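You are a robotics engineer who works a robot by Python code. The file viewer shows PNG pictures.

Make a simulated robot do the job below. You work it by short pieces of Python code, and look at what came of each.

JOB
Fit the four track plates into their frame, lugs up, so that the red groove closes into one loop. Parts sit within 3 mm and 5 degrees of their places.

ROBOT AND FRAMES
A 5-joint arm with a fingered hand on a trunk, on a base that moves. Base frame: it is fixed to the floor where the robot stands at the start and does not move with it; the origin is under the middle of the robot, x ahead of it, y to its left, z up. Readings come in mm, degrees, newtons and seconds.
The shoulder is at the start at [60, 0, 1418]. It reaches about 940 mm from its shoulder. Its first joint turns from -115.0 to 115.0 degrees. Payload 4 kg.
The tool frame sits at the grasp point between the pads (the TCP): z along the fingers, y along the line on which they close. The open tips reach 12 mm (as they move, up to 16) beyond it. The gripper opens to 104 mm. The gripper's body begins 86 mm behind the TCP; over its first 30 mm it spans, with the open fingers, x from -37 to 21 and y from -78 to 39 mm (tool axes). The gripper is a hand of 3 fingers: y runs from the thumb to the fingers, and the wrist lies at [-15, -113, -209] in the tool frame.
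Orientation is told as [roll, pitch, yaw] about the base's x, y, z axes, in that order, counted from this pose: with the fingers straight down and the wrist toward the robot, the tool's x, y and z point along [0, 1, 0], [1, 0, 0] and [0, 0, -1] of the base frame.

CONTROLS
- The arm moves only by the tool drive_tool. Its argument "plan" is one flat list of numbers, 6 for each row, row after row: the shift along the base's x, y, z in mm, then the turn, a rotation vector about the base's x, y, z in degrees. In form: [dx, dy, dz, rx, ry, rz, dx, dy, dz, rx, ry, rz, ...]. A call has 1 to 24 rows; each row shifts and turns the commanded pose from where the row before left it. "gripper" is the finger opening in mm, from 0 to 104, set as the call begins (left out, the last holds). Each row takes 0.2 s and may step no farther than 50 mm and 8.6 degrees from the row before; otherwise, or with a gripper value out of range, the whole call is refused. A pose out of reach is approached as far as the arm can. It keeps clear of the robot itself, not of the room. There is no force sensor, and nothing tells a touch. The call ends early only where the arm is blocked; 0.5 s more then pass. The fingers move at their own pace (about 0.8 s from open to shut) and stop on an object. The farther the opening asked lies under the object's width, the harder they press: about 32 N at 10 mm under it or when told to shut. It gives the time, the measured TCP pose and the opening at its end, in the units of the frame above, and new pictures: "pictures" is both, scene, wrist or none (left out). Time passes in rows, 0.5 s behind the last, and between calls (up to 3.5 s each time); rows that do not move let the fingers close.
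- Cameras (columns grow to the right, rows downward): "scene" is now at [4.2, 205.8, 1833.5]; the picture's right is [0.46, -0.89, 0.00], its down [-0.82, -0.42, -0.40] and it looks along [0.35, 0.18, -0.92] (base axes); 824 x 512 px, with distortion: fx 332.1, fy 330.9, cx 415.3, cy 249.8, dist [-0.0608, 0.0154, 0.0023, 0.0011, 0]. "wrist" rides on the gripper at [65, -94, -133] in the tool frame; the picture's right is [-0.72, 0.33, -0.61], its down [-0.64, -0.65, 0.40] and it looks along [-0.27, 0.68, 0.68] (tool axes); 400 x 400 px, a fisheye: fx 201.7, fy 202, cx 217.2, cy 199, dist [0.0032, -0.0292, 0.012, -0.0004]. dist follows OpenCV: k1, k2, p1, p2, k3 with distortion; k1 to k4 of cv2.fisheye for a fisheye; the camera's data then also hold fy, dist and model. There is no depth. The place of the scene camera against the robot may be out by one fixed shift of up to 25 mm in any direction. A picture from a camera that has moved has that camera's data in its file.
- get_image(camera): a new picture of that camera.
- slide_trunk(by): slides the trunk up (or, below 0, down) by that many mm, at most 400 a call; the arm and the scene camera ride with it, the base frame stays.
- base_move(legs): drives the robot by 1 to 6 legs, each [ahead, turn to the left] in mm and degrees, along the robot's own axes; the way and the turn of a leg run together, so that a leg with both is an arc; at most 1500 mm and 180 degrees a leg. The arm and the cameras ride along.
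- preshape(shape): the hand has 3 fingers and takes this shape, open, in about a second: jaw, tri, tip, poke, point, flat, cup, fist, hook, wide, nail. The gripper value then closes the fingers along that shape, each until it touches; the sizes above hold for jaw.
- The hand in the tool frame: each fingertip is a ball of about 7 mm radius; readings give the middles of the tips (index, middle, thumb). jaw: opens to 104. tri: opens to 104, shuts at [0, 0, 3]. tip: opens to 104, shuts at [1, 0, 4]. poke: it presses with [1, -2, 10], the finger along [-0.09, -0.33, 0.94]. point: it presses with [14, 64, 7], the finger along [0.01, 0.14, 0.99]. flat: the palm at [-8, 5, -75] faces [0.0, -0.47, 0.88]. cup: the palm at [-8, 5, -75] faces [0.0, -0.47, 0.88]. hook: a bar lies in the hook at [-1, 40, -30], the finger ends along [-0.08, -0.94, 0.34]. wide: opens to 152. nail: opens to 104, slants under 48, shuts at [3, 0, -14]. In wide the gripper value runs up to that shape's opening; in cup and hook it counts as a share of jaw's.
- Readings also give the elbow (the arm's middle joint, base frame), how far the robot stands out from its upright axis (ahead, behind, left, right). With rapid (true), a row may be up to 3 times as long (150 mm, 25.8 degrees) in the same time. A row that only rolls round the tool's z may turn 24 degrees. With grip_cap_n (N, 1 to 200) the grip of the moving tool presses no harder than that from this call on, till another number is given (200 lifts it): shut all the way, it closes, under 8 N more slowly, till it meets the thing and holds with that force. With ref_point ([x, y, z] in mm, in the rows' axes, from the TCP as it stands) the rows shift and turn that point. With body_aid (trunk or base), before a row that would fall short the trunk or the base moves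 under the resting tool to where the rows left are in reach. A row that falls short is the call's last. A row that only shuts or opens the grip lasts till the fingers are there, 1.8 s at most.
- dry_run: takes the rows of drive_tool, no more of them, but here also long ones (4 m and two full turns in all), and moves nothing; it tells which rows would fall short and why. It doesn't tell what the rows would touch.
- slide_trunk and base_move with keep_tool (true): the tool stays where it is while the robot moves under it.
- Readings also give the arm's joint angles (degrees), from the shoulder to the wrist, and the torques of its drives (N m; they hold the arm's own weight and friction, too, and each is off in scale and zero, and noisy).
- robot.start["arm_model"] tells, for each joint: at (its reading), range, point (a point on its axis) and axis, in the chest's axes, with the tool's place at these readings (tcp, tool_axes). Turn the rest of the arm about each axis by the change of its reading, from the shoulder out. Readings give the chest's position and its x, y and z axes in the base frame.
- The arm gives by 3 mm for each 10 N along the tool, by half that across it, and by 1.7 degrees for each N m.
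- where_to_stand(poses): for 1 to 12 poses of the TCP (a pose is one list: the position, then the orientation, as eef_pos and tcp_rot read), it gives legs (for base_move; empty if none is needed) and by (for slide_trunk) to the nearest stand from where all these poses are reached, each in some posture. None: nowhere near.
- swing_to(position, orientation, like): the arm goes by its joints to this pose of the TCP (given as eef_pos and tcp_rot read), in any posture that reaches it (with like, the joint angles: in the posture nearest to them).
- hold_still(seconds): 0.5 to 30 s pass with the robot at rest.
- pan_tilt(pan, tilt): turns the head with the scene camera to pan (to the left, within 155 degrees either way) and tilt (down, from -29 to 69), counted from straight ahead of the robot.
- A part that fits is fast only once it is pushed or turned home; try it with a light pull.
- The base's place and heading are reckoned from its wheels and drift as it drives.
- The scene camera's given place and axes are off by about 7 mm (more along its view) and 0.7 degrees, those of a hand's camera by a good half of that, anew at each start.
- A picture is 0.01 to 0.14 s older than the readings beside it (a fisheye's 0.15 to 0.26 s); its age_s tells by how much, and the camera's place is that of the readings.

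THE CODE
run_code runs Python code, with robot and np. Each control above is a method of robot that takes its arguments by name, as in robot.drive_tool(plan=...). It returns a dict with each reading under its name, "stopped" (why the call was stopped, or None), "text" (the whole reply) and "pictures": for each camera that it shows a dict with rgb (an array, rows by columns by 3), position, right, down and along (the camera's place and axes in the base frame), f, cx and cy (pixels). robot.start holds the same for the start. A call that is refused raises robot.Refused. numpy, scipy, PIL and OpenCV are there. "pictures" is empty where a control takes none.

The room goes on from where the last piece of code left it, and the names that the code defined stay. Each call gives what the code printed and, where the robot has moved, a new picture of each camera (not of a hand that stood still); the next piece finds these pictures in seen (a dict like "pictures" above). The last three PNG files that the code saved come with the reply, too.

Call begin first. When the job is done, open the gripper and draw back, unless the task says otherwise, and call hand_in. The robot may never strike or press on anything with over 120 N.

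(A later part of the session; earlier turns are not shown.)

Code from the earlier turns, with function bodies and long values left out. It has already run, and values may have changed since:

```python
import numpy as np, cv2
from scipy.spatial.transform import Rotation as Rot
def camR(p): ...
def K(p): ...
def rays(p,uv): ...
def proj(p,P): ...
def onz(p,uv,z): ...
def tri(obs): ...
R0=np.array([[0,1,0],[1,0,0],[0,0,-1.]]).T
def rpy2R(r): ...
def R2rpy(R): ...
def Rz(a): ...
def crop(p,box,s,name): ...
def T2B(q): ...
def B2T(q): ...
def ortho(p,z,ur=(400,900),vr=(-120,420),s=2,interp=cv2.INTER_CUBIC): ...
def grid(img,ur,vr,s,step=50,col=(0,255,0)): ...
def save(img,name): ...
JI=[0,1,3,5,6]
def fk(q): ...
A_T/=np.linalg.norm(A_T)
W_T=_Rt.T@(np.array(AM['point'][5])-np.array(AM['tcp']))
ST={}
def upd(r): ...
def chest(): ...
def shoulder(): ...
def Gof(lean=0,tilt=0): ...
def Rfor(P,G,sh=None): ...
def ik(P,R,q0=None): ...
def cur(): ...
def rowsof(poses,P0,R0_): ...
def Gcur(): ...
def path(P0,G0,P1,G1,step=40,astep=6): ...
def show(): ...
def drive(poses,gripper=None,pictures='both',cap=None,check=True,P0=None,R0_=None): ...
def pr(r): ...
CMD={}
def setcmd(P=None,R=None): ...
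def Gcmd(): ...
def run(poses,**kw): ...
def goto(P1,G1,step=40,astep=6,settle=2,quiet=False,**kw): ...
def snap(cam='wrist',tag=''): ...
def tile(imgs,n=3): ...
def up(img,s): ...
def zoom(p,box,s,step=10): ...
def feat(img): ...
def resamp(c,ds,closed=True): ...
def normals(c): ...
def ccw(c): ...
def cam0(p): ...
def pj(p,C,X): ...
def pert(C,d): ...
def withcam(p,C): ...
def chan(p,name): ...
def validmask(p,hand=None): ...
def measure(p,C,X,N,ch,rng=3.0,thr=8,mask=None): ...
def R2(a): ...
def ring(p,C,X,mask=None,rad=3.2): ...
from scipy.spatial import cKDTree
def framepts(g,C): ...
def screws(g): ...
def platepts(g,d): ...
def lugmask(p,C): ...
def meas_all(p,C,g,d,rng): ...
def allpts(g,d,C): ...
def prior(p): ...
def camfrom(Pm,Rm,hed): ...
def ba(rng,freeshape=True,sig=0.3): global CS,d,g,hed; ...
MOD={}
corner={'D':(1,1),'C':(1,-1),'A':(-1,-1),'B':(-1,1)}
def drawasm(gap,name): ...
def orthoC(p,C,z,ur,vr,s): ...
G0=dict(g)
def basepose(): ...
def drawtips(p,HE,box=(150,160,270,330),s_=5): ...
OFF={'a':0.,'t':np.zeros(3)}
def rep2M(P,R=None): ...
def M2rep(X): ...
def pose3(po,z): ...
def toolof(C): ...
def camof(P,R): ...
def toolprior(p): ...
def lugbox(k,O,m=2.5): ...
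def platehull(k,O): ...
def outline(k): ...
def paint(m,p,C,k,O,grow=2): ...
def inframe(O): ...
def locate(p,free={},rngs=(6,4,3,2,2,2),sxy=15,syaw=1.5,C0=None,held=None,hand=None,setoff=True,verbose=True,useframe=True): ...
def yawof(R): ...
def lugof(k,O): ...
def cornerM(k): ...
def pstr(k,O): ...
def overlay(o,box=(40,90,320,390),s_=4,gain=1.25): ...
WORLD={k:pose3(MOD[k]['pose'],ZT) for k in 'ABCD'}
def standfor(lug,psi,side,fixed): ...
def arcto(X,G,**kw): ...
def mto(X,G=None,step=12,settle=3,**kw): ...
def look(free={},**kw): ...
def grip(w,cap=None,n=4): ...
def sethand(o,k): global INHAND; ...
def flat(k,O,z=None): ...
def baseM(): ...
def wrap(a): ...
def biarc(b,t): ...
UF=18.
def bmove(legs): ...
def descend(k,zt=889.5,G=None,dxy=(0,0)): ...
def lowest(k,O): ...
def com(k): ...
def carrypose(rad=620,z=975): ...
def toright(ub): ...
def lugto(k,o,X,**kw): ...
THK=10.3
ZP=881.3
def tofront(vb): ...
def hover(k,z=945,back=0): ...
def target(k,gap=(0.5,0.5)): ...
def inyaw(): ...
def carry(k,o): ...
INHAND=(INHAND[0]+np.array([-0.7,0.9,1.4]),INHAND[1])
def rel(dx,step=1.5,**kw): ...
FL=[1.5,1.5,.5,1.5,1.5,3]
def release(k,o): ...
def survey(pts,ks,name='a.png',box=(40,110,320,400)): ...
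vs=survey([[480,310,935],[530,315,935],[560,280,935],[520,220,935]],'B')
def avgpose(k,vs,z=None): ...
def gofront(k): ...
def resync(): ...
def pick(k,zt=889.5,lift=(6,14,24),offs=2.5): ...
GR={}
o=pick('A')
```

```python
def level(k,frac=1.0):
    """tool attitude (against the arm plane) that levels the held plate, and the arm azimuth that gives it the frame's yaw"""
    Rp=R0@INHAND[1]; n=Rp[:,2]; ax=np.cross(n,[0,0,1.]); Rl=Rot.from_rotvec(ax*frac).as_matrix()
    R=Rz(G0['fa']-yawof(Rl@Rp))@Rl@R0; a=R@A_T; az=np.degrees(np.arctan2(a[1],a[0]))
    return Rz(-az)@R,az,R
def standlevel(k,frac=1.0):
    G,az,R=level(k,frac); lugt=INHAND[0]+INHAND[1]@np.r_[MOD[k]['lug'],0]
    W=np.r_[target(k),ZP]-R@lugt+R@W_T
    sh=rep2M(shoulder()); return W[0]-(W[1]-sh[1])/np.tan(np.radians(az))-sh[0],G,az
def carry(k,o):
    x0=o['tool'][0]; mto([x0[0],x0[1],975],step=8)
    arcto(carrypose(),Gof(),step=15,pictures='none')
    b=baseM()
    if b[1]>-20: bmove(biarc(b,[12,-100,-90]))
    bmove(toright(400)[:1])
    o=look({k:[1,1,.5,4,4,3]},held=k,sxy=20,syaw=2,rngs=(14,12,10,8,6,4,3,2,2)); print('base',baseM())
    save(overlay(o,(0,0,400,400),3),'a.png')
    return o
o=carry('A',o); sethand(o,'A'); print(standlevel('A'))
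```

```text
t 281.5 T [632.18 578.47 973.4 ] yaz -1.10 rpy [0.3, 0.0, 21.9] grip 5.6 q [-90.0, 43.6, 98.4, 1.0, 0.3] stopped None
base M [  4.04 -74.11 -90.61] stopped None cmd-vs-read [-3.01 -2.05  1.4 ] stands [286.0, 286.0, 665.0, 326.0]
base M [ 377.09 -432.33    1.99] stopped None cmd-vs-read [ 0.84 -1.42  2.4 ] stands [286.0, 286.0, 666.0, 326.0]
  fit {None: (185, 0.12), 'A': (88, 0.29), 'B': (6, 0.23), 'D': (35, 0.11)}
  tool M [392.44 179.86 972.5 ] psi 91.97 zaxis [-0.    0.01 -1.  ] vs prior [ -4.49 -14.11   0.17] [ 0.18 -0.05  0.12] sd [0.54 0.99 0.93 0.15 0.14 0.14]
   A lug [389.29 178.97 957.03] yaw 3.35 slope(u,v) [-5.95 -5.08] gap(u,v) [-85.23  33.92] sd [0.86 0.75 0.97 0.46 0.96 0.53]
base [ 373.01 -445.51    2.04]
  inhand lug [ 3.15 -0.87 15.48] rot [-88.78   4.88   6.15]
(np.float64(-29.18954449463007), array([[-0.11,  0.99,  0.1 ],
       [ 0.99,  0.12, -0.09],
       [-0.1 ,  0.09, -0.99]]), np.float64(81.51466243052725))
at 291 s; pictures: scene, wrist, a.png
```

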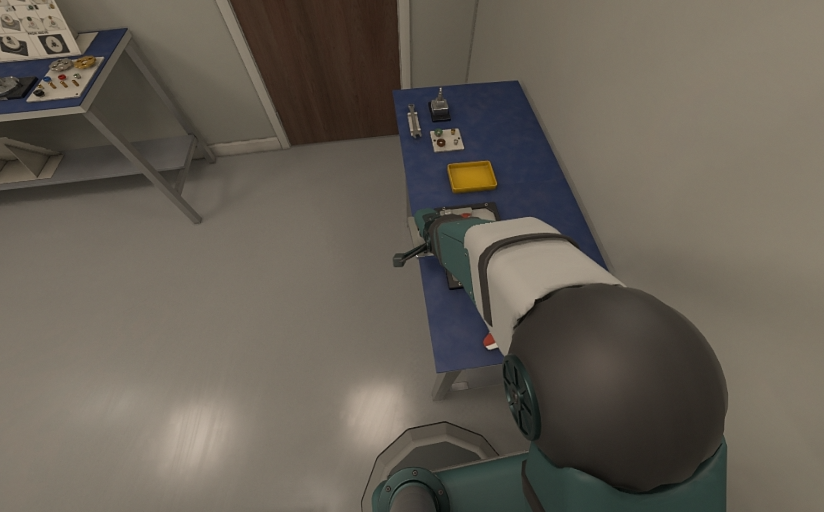

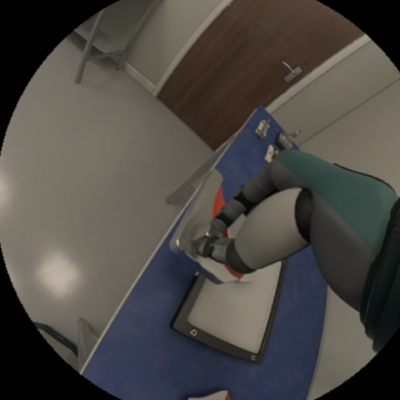

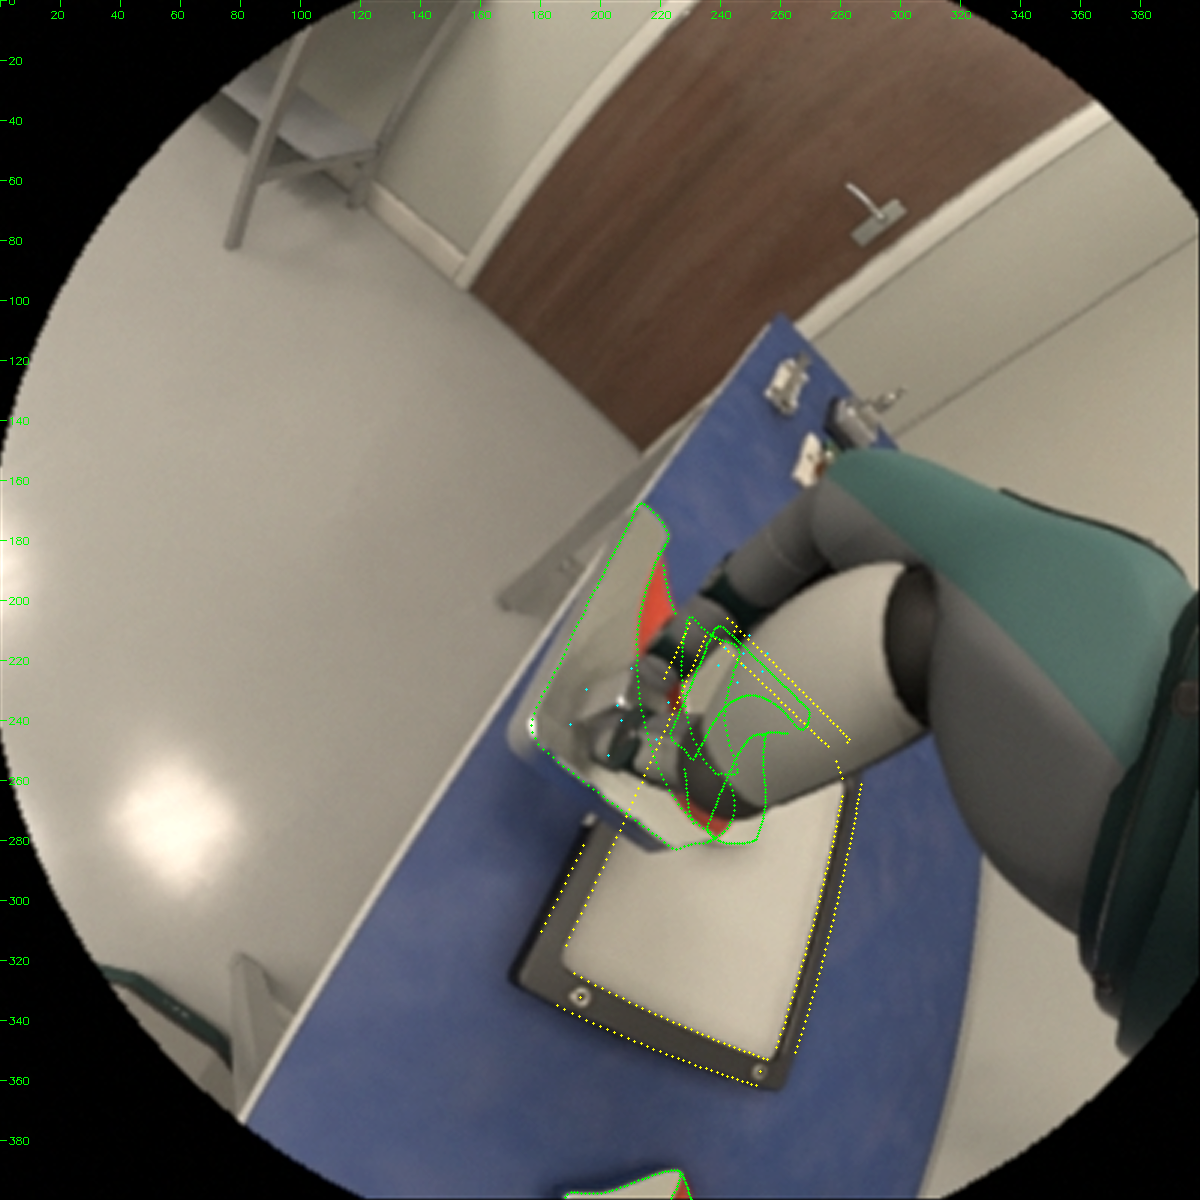

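```python
def placed(k,gap,yaw=0.,z=None):
    R=Rz(G0['fa']+yaw); l=np.r_[target(k,np.array(gap,float)),ZP if z is None else z]; return l-R@np.r_[MOD[k]['lug'],0],R
def clear(k,O,dz=-THK):
    """least horizontal clearances of the plate's lower edge to neighbours and walls"""
    M=MOD[k]; s_=M['T']!=1; X=(np.c_[M['P'][s_],np.full(s_.sum(),dz)]@O[1].T+O[0])[:,:2]; out={}
    for j in WORLD:
        if j!=k and inframe(WORLD[j]):
            J=MOD[j]; t=(J['T']!=1)&~J['side']; Y=(J['X'][t]@WORLD[j][1].T+WORLD[j][0])[:,:2]; N=(J['N3'][t]@WORLD[j][1].T)[:,:2]
            dd,i=cKDTree(Y).query(X); sd=np.sum((X-Y[i])*N[i],1); nk=(M['N3'][s_]@O[1].T)[:,:2]
            ok=(dd<7)&(np.sum(nk*N[i],1)<-0.8)&(np.sqrt(np.maximum(dd**2-sd**2,0))<1.6)
            if ok.sum()>3: out[j]=round(float(np.sort(sd[ok])[1]),2)
    L=(X-[G0['fu'],G0['fv']])@R2(G0['fa']); c=corner[k]
    out['wu']=round(float(G0['hb']-(c[0]*L[:,0]).max()),2); out['wv']=round(float(G0['ha']-(c[1]*L[:,1]).max()),2)
    return out
for gu in(-1,0,1,2,3):
    print([ (gu,gv,clear('A',placed('A',(gu,gv))).get('B')) for gv in(-2,-1,0,1,2)])
du,G,az=standlevel('A'); bmove([[float(du),0]])
mto([*target('A'),935],G,step=12,astep=2)
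HW=[.7,.7,.4,4,4,3]
o=look({'A':HW},held='A',sxy=10,syaw=1,rngs=(8,6,4,3,2,2)); sethand(o,'A'); print(standlevel('A'))
save(overlay(o,(100,120,340,400),5),'a.png')
```

```text
[(-1, -2, 3.03), (-1, -1, 2.53), (-1, 0, 1.99), (-1, 1, 1.25), (-1, 2, 0.33)]
[(0, -2, 2.16), (0, -1, 1.67), (0, 0, 1.15), (0, 1, 0.57), (0, 2, 0.04)]
[(1, -2, 1.32), (1, -1, 0.8), (1, 0, 0.3), (1, 1, -0.23), (1, 2, -0.82)]
[(2, -2, 0.48), (2, -1, -0.06), (2, 0, -0.56), (2, 1, -1.08), (2, 2, -1.61)]
[(3, -2, -0.37), (3, -1, -0.9), (3, 0, -1.44), (3, 1, -1.92), (3, 2, -2.46)]
base M [ 337.19 -440.58    1.94] stopped None cmd-vs-read [-0.07  0.04  1.1 ] stands [286.0, 286.0, 666.0, 326.0]
  fit {None: (149, 0.17), 'A': (122, 0.31), 'B': (45, 0.21), 'C': (52, 0.14), 'D': (134, 0.16)}
  tool M [477.29 143.7  936.97] psi 88.67 zaxis [ 0.11  0.09 -0.99] vs prior [ 0.34 -1.29  1.78] [ 0.24 -0.07  0.09] sd [0.35 0.55 0.41 0.12 0.1  0.07]
   A lug [475.27 144.99 921.21] yaw 0.45 slope(u,v) [-2.39  1.43] gap(u,v) [-0.51  1.09] sd [0.42 0.51 0.51 0.72 0.87 0.51]
  inhand lug [ 3.68 -0.3  15.51] rot [-88.38  -1.37   2.43]
(np.float64(-34.40188705192401), array([[-0.16,  0.98,  0.1 ],
       [ 0.98,  0.17, -0.13],
       [-0.15,  0.07, -0.99]]), np.float64(78.4115293934003))
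at 296 s; pictures: scene, wrist, a.png
```

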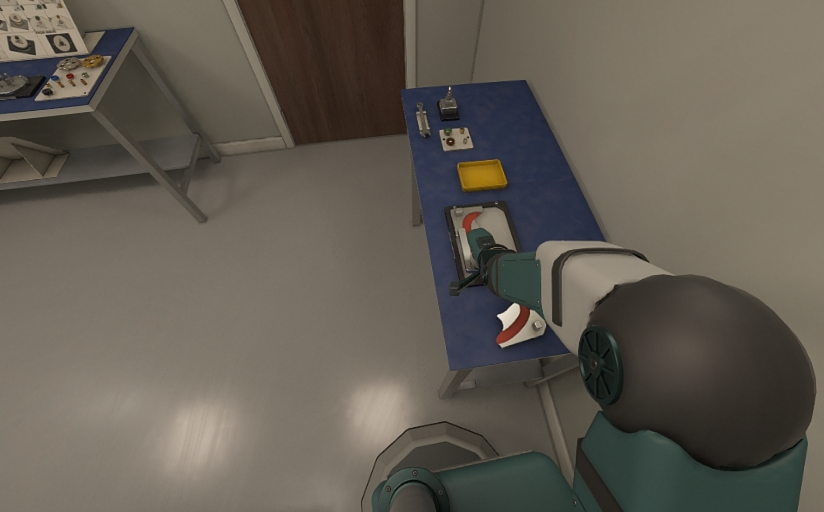

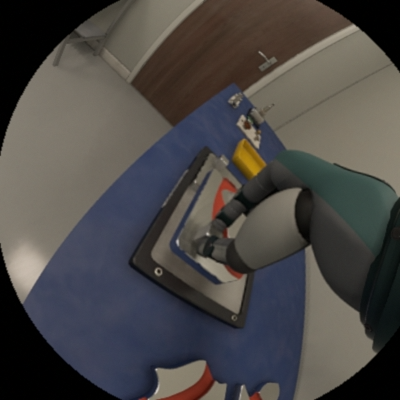

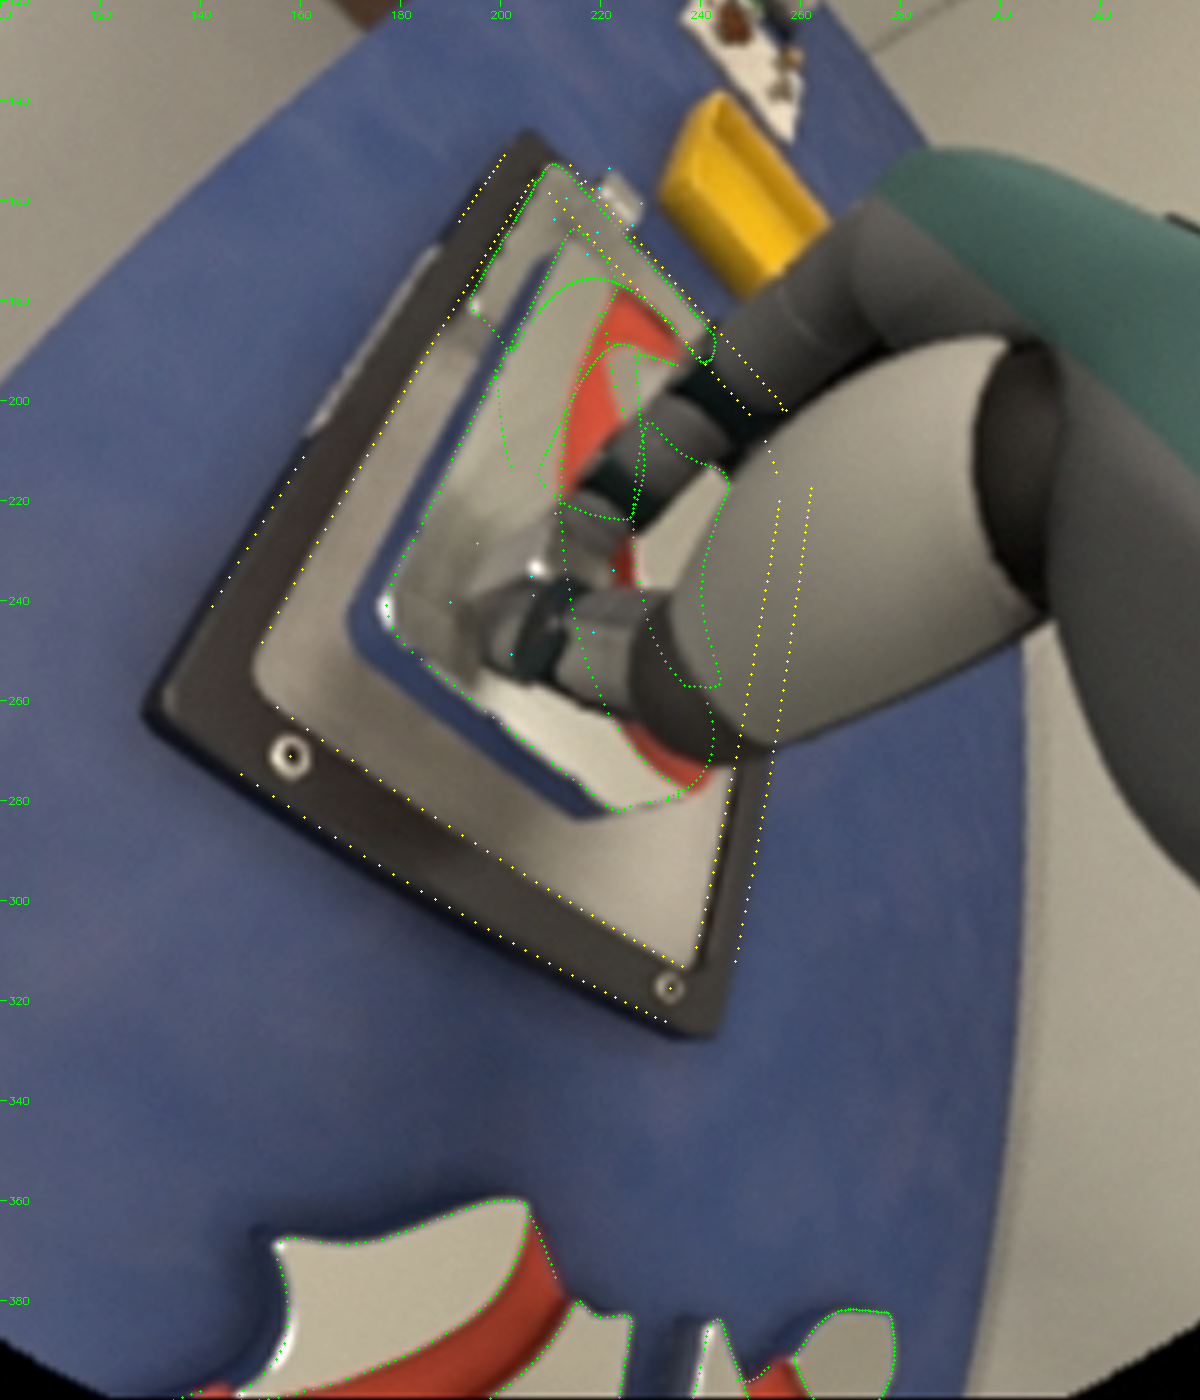

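```python
def stepto(k,o,gap,z,step=3,free=None,box=(120,130,300,330),s_=6,name='a.png'):
    lugto(k,o,[*target(k,np.array(gap,float)),z],step=step)
    o=look({k:free or HW},held=k,sxy=2,syaw=.4,rngs=(4,3,2,2,2)); sethand(o,k); O=o['O'][k]
    print('   lowest top %.1f'%lowest(k,O),'clear',clear(k,O),'grip',ST['grip_width'],'torq',[ST['joint torques'][i] for i in JI])
    save(overlay(o,box,s_),name); return o
o=stepto('A',o,(-0.5,-1),903)
o=stepto('A',o,(-0.5,-1),895)
```

```text
fit {None: (122, 0.2), 'A': (127, 0.29), 'B': (18, 0.58), 'C': (26, 0.2), 'D': (125, 0.19)}
  tool M [476.61 140.   917.36] psi 88.60 zaxis [ 0.11  0.09 -0.99] vs prior [-0.35 -1.54 -0.81] [ 0.21 -0.02  0.09] sd [0.39 0.59 0.48 0.13 0.12 0.1 ]
   A lug [474.67 141.26 901.55] yaw -0.47 slope(u,v) [-0.99 -0.05] gap(u,v) [-1.41 -2.33] sd [0.42 0.52 0.55 0.5  0.7  0.42]
  inhand lug [ 3.6  -0.33 15.57] rot [-89.22   0.07   0.99]
   lowest top 900.2 clear {'B': 3.07, 'wu': -1.74, 'wv': -3.21} grip 5.9 torq [-0.55, -21.59, -4.63, -1.18, 0.11]
  fit {None: (107, 0.25), 'A': (124, 0.3), 'B': (14, 0.18), 'C': (18, 0.55), 'D': (113, 0.18)}
  tool M [476.86 141.86 911.68] psi 88.71 zaxis [ 0.11  0.09 -0.99] vs prior [-0.01  0.23  1.26] [ 0.26 -0.07  0.23] sd [0.42 0.58 0.49 0.13 0.12 0.1 ]
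   A lug [474.75 143.4  895.83] yaw -0.52 slope(u,v) [-0.86 -0.06] gap(u,v) [-1.35 -0.17] sd [0.43 0.49 0.56 0.55 0.66 0.41]
  inhand lug [ 3.79 -0.06 15.62] rot [-89.39   0.08   0.85]
   lowest top 894.7 clear {'B': 1.86, 'wu': -1.65, 'wv': -1.12} grip 5.9 torq [-0.84, -22.51, -4.74, -1.17, 0.14]
at 301 s; pictures: scene, wrist, a.png
```

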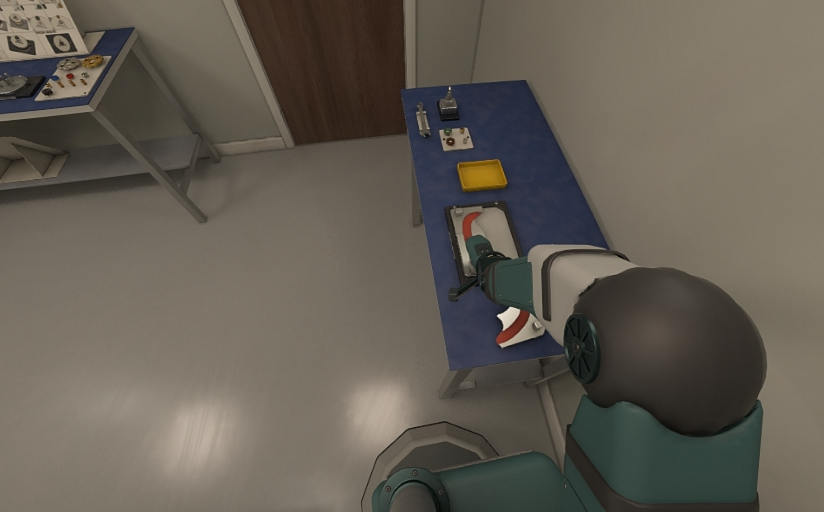

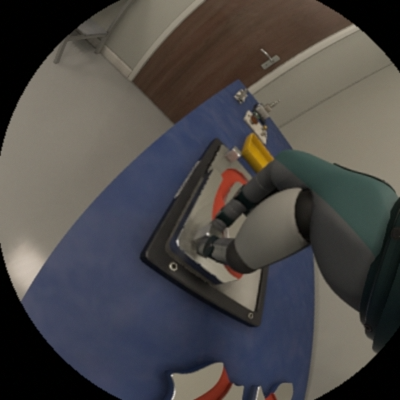

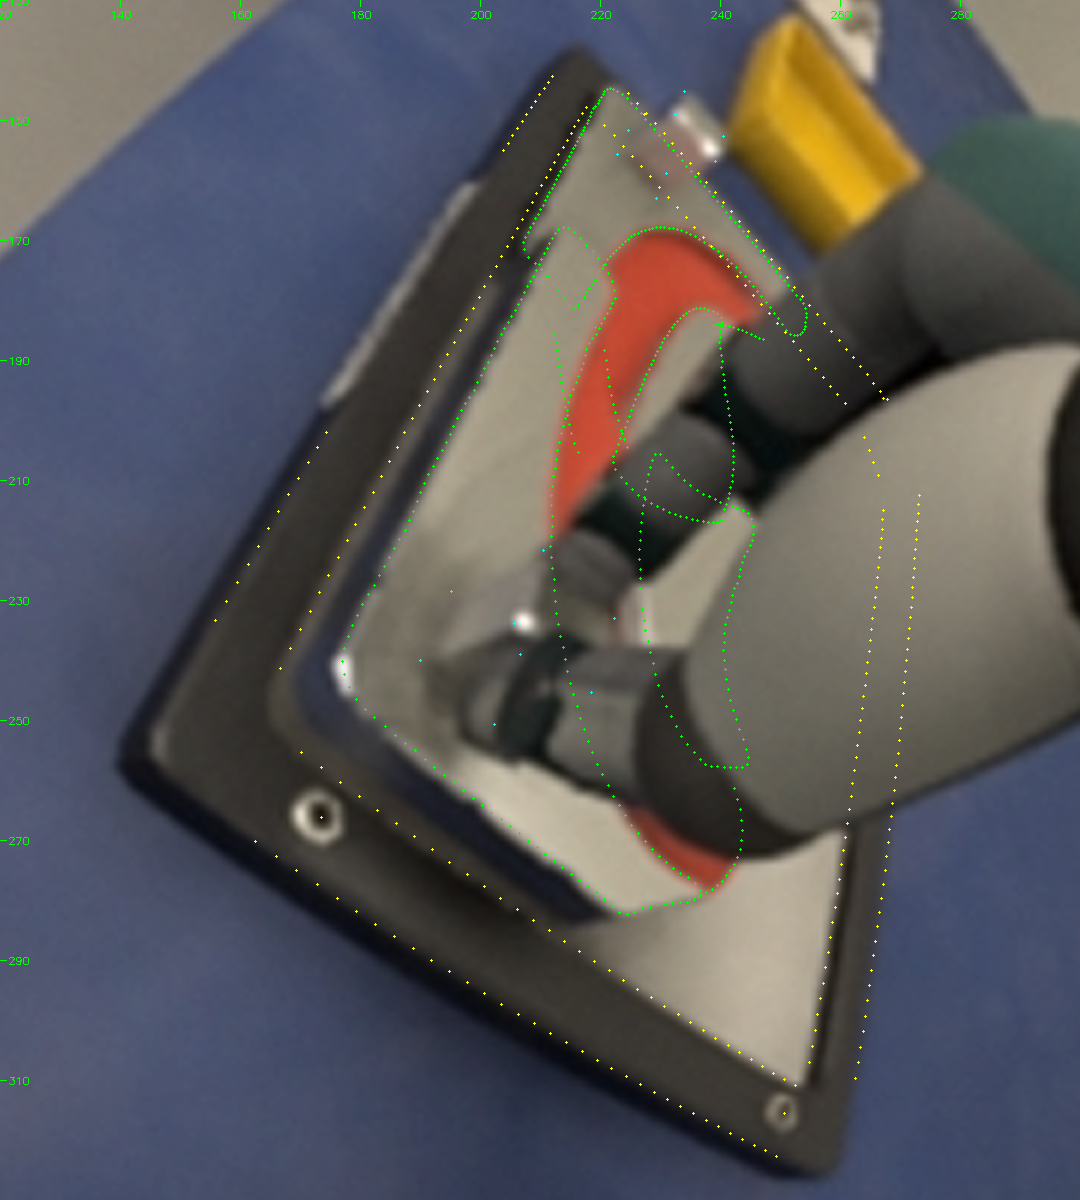

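```python
o=stepto('A',o,(-0.6,-0.5),888.5,step=2)
o=stepto('A',o,(0.4,0.2),887,step=2)
```

```text
fit {None: (109, 0.22), 'A': (124, 0.26), 'B': (7, 0.29), 'C': (10, 0.64), 'D': (108, 0.2)}
  tool M [476.84 142.46 905.1 ] psi 88.66 zaxis [ 0.11  0.1  -0.99] vs prior [0.09 0.01 1.03] [0.29 0.   0.05] sd [0.44 0.59 0.51 0.13 0.13 0.11]
   A lug [474.82 144.09 889.23] yaw 0.18 slope(u,v) [-0.64 -0.49] gap(u,v) [-1.04  0.28] sd [0.44 0.5  0.56 0.71 0.7  0.43]
  inhand lug [ 3.69  0.02 15.65] rot [-88.64   0.51   0.63]
   lowest top 888.0 clear {'B': 1.51, 'wu': -1.63, 'wv': 0.03} grip 6.0 torq [-0.26, -21.63, -4.99, -1.19, 0.16]
  fit {None: (106, 0.2), 'A': (125, 0.24), 'B': (7, 0.16), 'C': (4, 0.61), 'D': (107, 0.23)}
  tool M [477.98 142.7  903.38] psi 88.59 zaxis [ 0.11  0.09 -0.99] vs prior [ 0.4  -0.44  0.48] [ 0.23 -0.    0.1 ] sd [0.54 0.64 0.57 0.13 0.14 0.12]
   A lug [475.96 144.4  887.47] yaw -0.09 slope(u,v) [-0.47  0.04] gap(u,v) [0.   0.68] sd [0.49 0.5  0.57 0.68 0.69 0.45]
  inhand lug [ 3.71  0.1  15.69] rot [-88.84  -0.03   0.47]
   lowest top 886.9 clear {'B': 0.73, 'wu': -0.32, 'wv': 0.23} grip 5.9 torq [-0.4, -21.5, -4.63, -1.15, 0.13]
at 304 s; pictures: scene, wrist, a.png
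```

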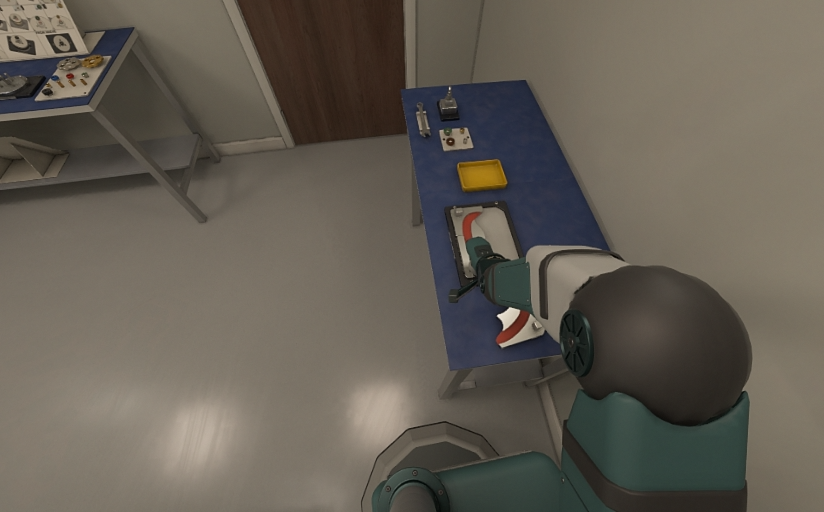

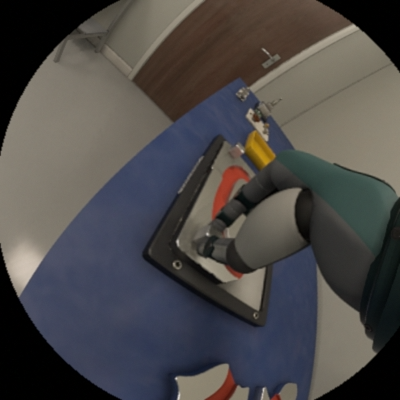

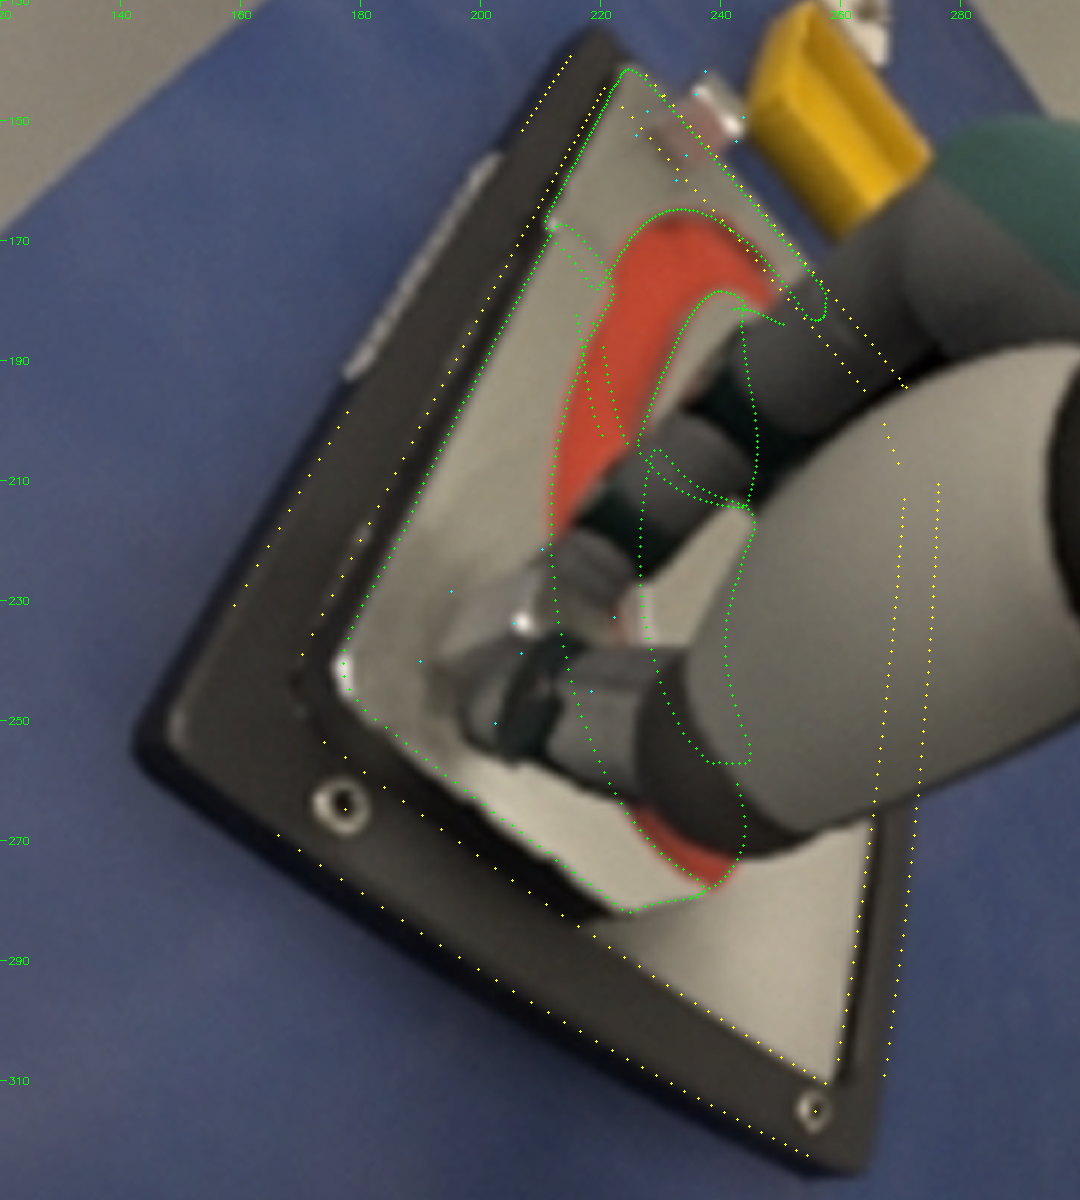

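```python
o=stepto('A',o,(0.5,0.3),884,step=1.5)
o=stepto('A',o,(0.3,0.2),880.7,step=1.5)
```

```text
fit {None: (103, 0.2), 'A': (123, 0.22), 'B': (8, 0.21), 'D': (104, 0.24)}
  tool M [478.31 143.21 901.59] psi 88.42 zaxis [ 0.11  0.09 -0.99] vs prior [ 0.28 -0.06  0.69] [ 0.28  0.   -0.02] sd [0.54 0.65 0.56 0.13 0.14 0.13]
   A lug [476.57 144.88 885.65] yaw -0.18 slope(u,v) [ 0.71 -0.18] gap(u,v) [0.57 1.19] sd [0.49 0.47 0.57 0.59 0.71 0.41]
  inhand lug [ 3.42  0.05 15.75] rot [-88.76   0.16  -0.72]
   lowest top 885.1 clear {'B': -0.3, 'wu': 0.48, 'wv': 0.59} grip 5.8 torq [0.6, -17.73, -2.21, -0.13, 0.01]
  fit {None: (107, 0.2), 'A': (128, 0.24), 'B': (4, 0.38), 'D': (102, 0.22)}
  tool M [479.28 143.68 897.38] psi 88.27 zaxis [ 0.11  0.1  -0.99] vs prior [ 1.14 -0.19 -0.13] [ 0.26  0.01 -0.06] sd [0.55 0.64 0.55 0.13 0.14 0.13]
   A lug [477.32 145.48 881.41] yaw 0.57 slope(u,v) [-0.39  1.4 ] gap(u,v) [1.58 1.54] sd [0.52 0.41 0.55 0.44 1.13 0.36]
  inhand lug [ 3.66  0.14 15.77] rot [-87.87  -1.39   0.43]
   lowest top 880.6 clear {'B': -0.44, 'wu': 0.32, 'wv': 1.97} grip 6.2 torq [0.22, -17.71, -1.6, 0.23, 0.05]
at 308 s; pictures: scene, wrist, a.png
```

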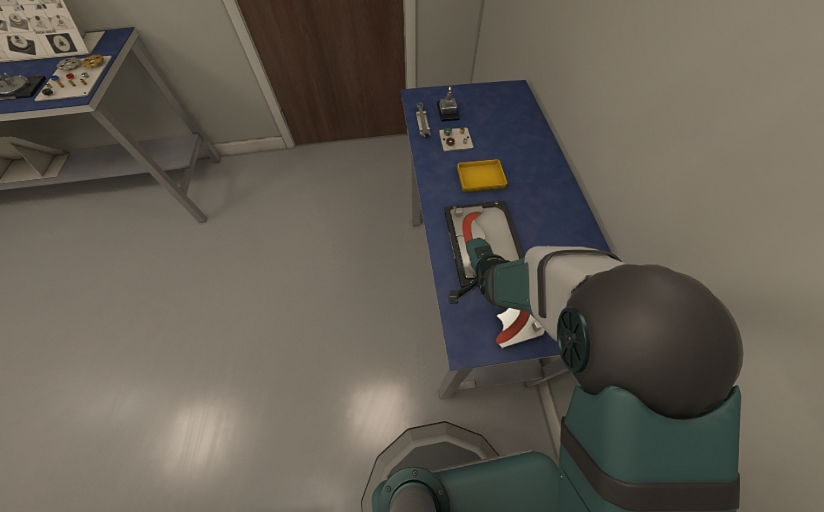

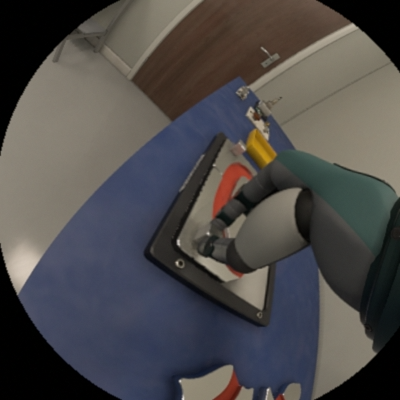

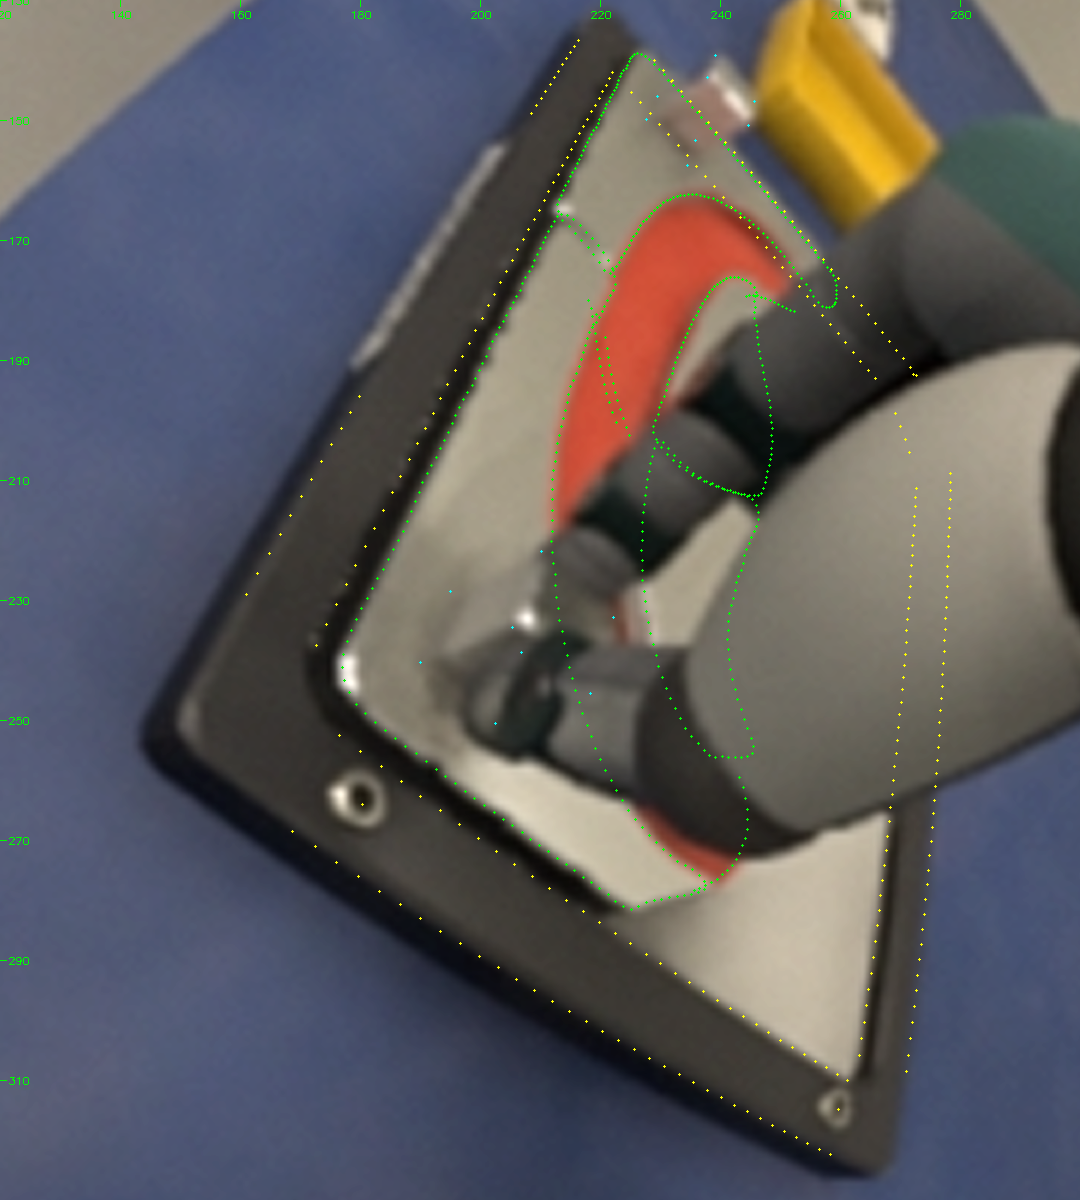

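```python
rel([-0.8,-1.0,0.8]); o=look({'A':[.7,.7,.3,1,1,2]},held='A',sxy=2,syaw=.4); sethand(o,'A'); print([ST['joint torques'][i] for i in JI])
release('A',o)
mto([500,150,935],Gof(),step=10,astep=3)
vs=survey([[500,150,935],[560,190,935],[570,250,935],[540,300,935]],'AB')
```

```text
fit {None: (104, 0.22), 'A': (122, 0.2), 'B': (4, 0.31), 'D': (104, 0.3)}
  tool M [478.93 143.17 897.65] psi 88.12 zaxis [ 0.1   0.1  -0.99] vs prior [-0.01 -1.55 -1.34] [ 0.24  0.1  -0.1 ] sd [0.56 0.67 0.58 0.14 0.15 0.14]
   A lug [477.08 145.49 881.7 ] yaw 0.27 slope(u,v) [-0.55  1.62] gap(u,v) [1.23 1.65] sd [0.5  0.43 0.51 0.44 0.77 0.35]
  inhand lug [ 3.54  0.66 15.82] rot [-88.01  -1.6    0.6 ]
[-0.36, -16.32, 0.6, 1.06, 0.05]
grip 20.6 [[-0.6, 18.2, 4.4], [-9.0, -4.3, -48.1], [0.5, -17.6, 3.2]]
grip 38.2 [[0.4, 26.9, 4.3], [-8.7, -4.4, -46.9], [-0.7, -27.8, 3.1]]
  fit {None: (88, 0.28), 'A': (188, 0.23), 'B': (225, 0.14), 'C': (133, 0.18), 'D': (169, 0.15)}
  tool M [498.14 147.38 931.29] psi 79.25 zaxis [-0.  0. -1.] vs prior [-0.01 -3.74 -2.67] [0.13 0.01 0.62] sd [0.33 0.4  0.39 0.09 0.09 0.06]
   A lug [477.68 144.4  881.27] yaw 0.38 slope(u,v) [ 0.01 -0.01] gap(u,v) [1.88 0.52] sd [0.32 0.33 0.28 0.1  0.1  0.24]
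   B lug [475.97 316.77 881.41] yaw 0.44 slope(u,v) [0.02 0.  ] gap(u,v) [-0.18 -1.16] sd [0.41 0.58 0.28 0.1  0.1  0.23]
  fit {None: (150, 0.21), 'A': (282, 0.18), 'B': (231, 0.16), 'C': (72, 0.16), 'D': (60, 0.1)}
  tool M [560.23 189.07 936.52] psi 74.32 zaxis [-0.    0.01 -1.  ] vs prior [ 1.36 -0.83  1.43] [ 0.28  0.01 -0.15] sd [0.34 0.35 0.32 0.08 0.09 0.05]
   A lug [477.48 144.13 881.27] yaw 0.26 slope(u,v) [0.01 0.02] gap(u,v) [1.64 0.29] sd [0.19 0.2  0.24 0.1  0.1  0.13]
   B lug [475.92 316.63 881.41] yaw 0.45 slope(u,v) [0.   0.03] gap(u,v) [-0.24 -1.02] sd [0.3  0.35 0.26 0.1  0.1  0.17]
  fit {None: (163, 0.13), 'A': (266, 0.24), 'B': (244, 0.16)}
  tool M [571.35 250.84 934.47] psi 74.52 zaxis [ 0.    0.01 -1.  ] vs prior [0.09 0.7  0.42] [ 0.14 -0.05 -0.25] sd [0.62 0.62 0.29 0.12 0.15 0.11]
   A lug [477.24 144.31 881.44] yaw -0.10 slope(u,v) [0.02 0.  ] gap(u,v) [1.28 0.59] sd [0.26 0.29 0.25 0.1  0.1  0.15]
   B lug [476.3  316.48 881.31] yaw 0.36 slope(u,v) [-0.    0.01] gap(u,v) [ 0.17 -0.9 ] sd [0.29 0.34 0.26 0.1  0.1  0.17]
  fit {None: (124, 0.11), 'A': (209, 0.25), 'B': (250, 0.19)}
  tool M [539.08 300.81 934.17] psi 77.68 zaxis [-0.  0. -1.] vs prior [-0.39  0.35 -0.09] [-0.03  0.05  0.08] sd [0.74 0.78 0.37 0.13 0.16 0.14]
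   A lug [477.41 144.36 881.26] yaw -0.10 slope(u,v) [ 0.   -0.02] gap(u,v) [1.45 0.64] sd [0.4  0.42 0.27 0.1  0.1  0.19]
   B lug [476.48 316.4  881.38] yaw -0.01 slope(u,v) [0.02 0.  ] gap(u,v) [ 0.48 -0.95] sd [0.35 0.4  0.26 0.1  0.1  0.19]
at 324 s; pictures: scene, wrist, a.png
```

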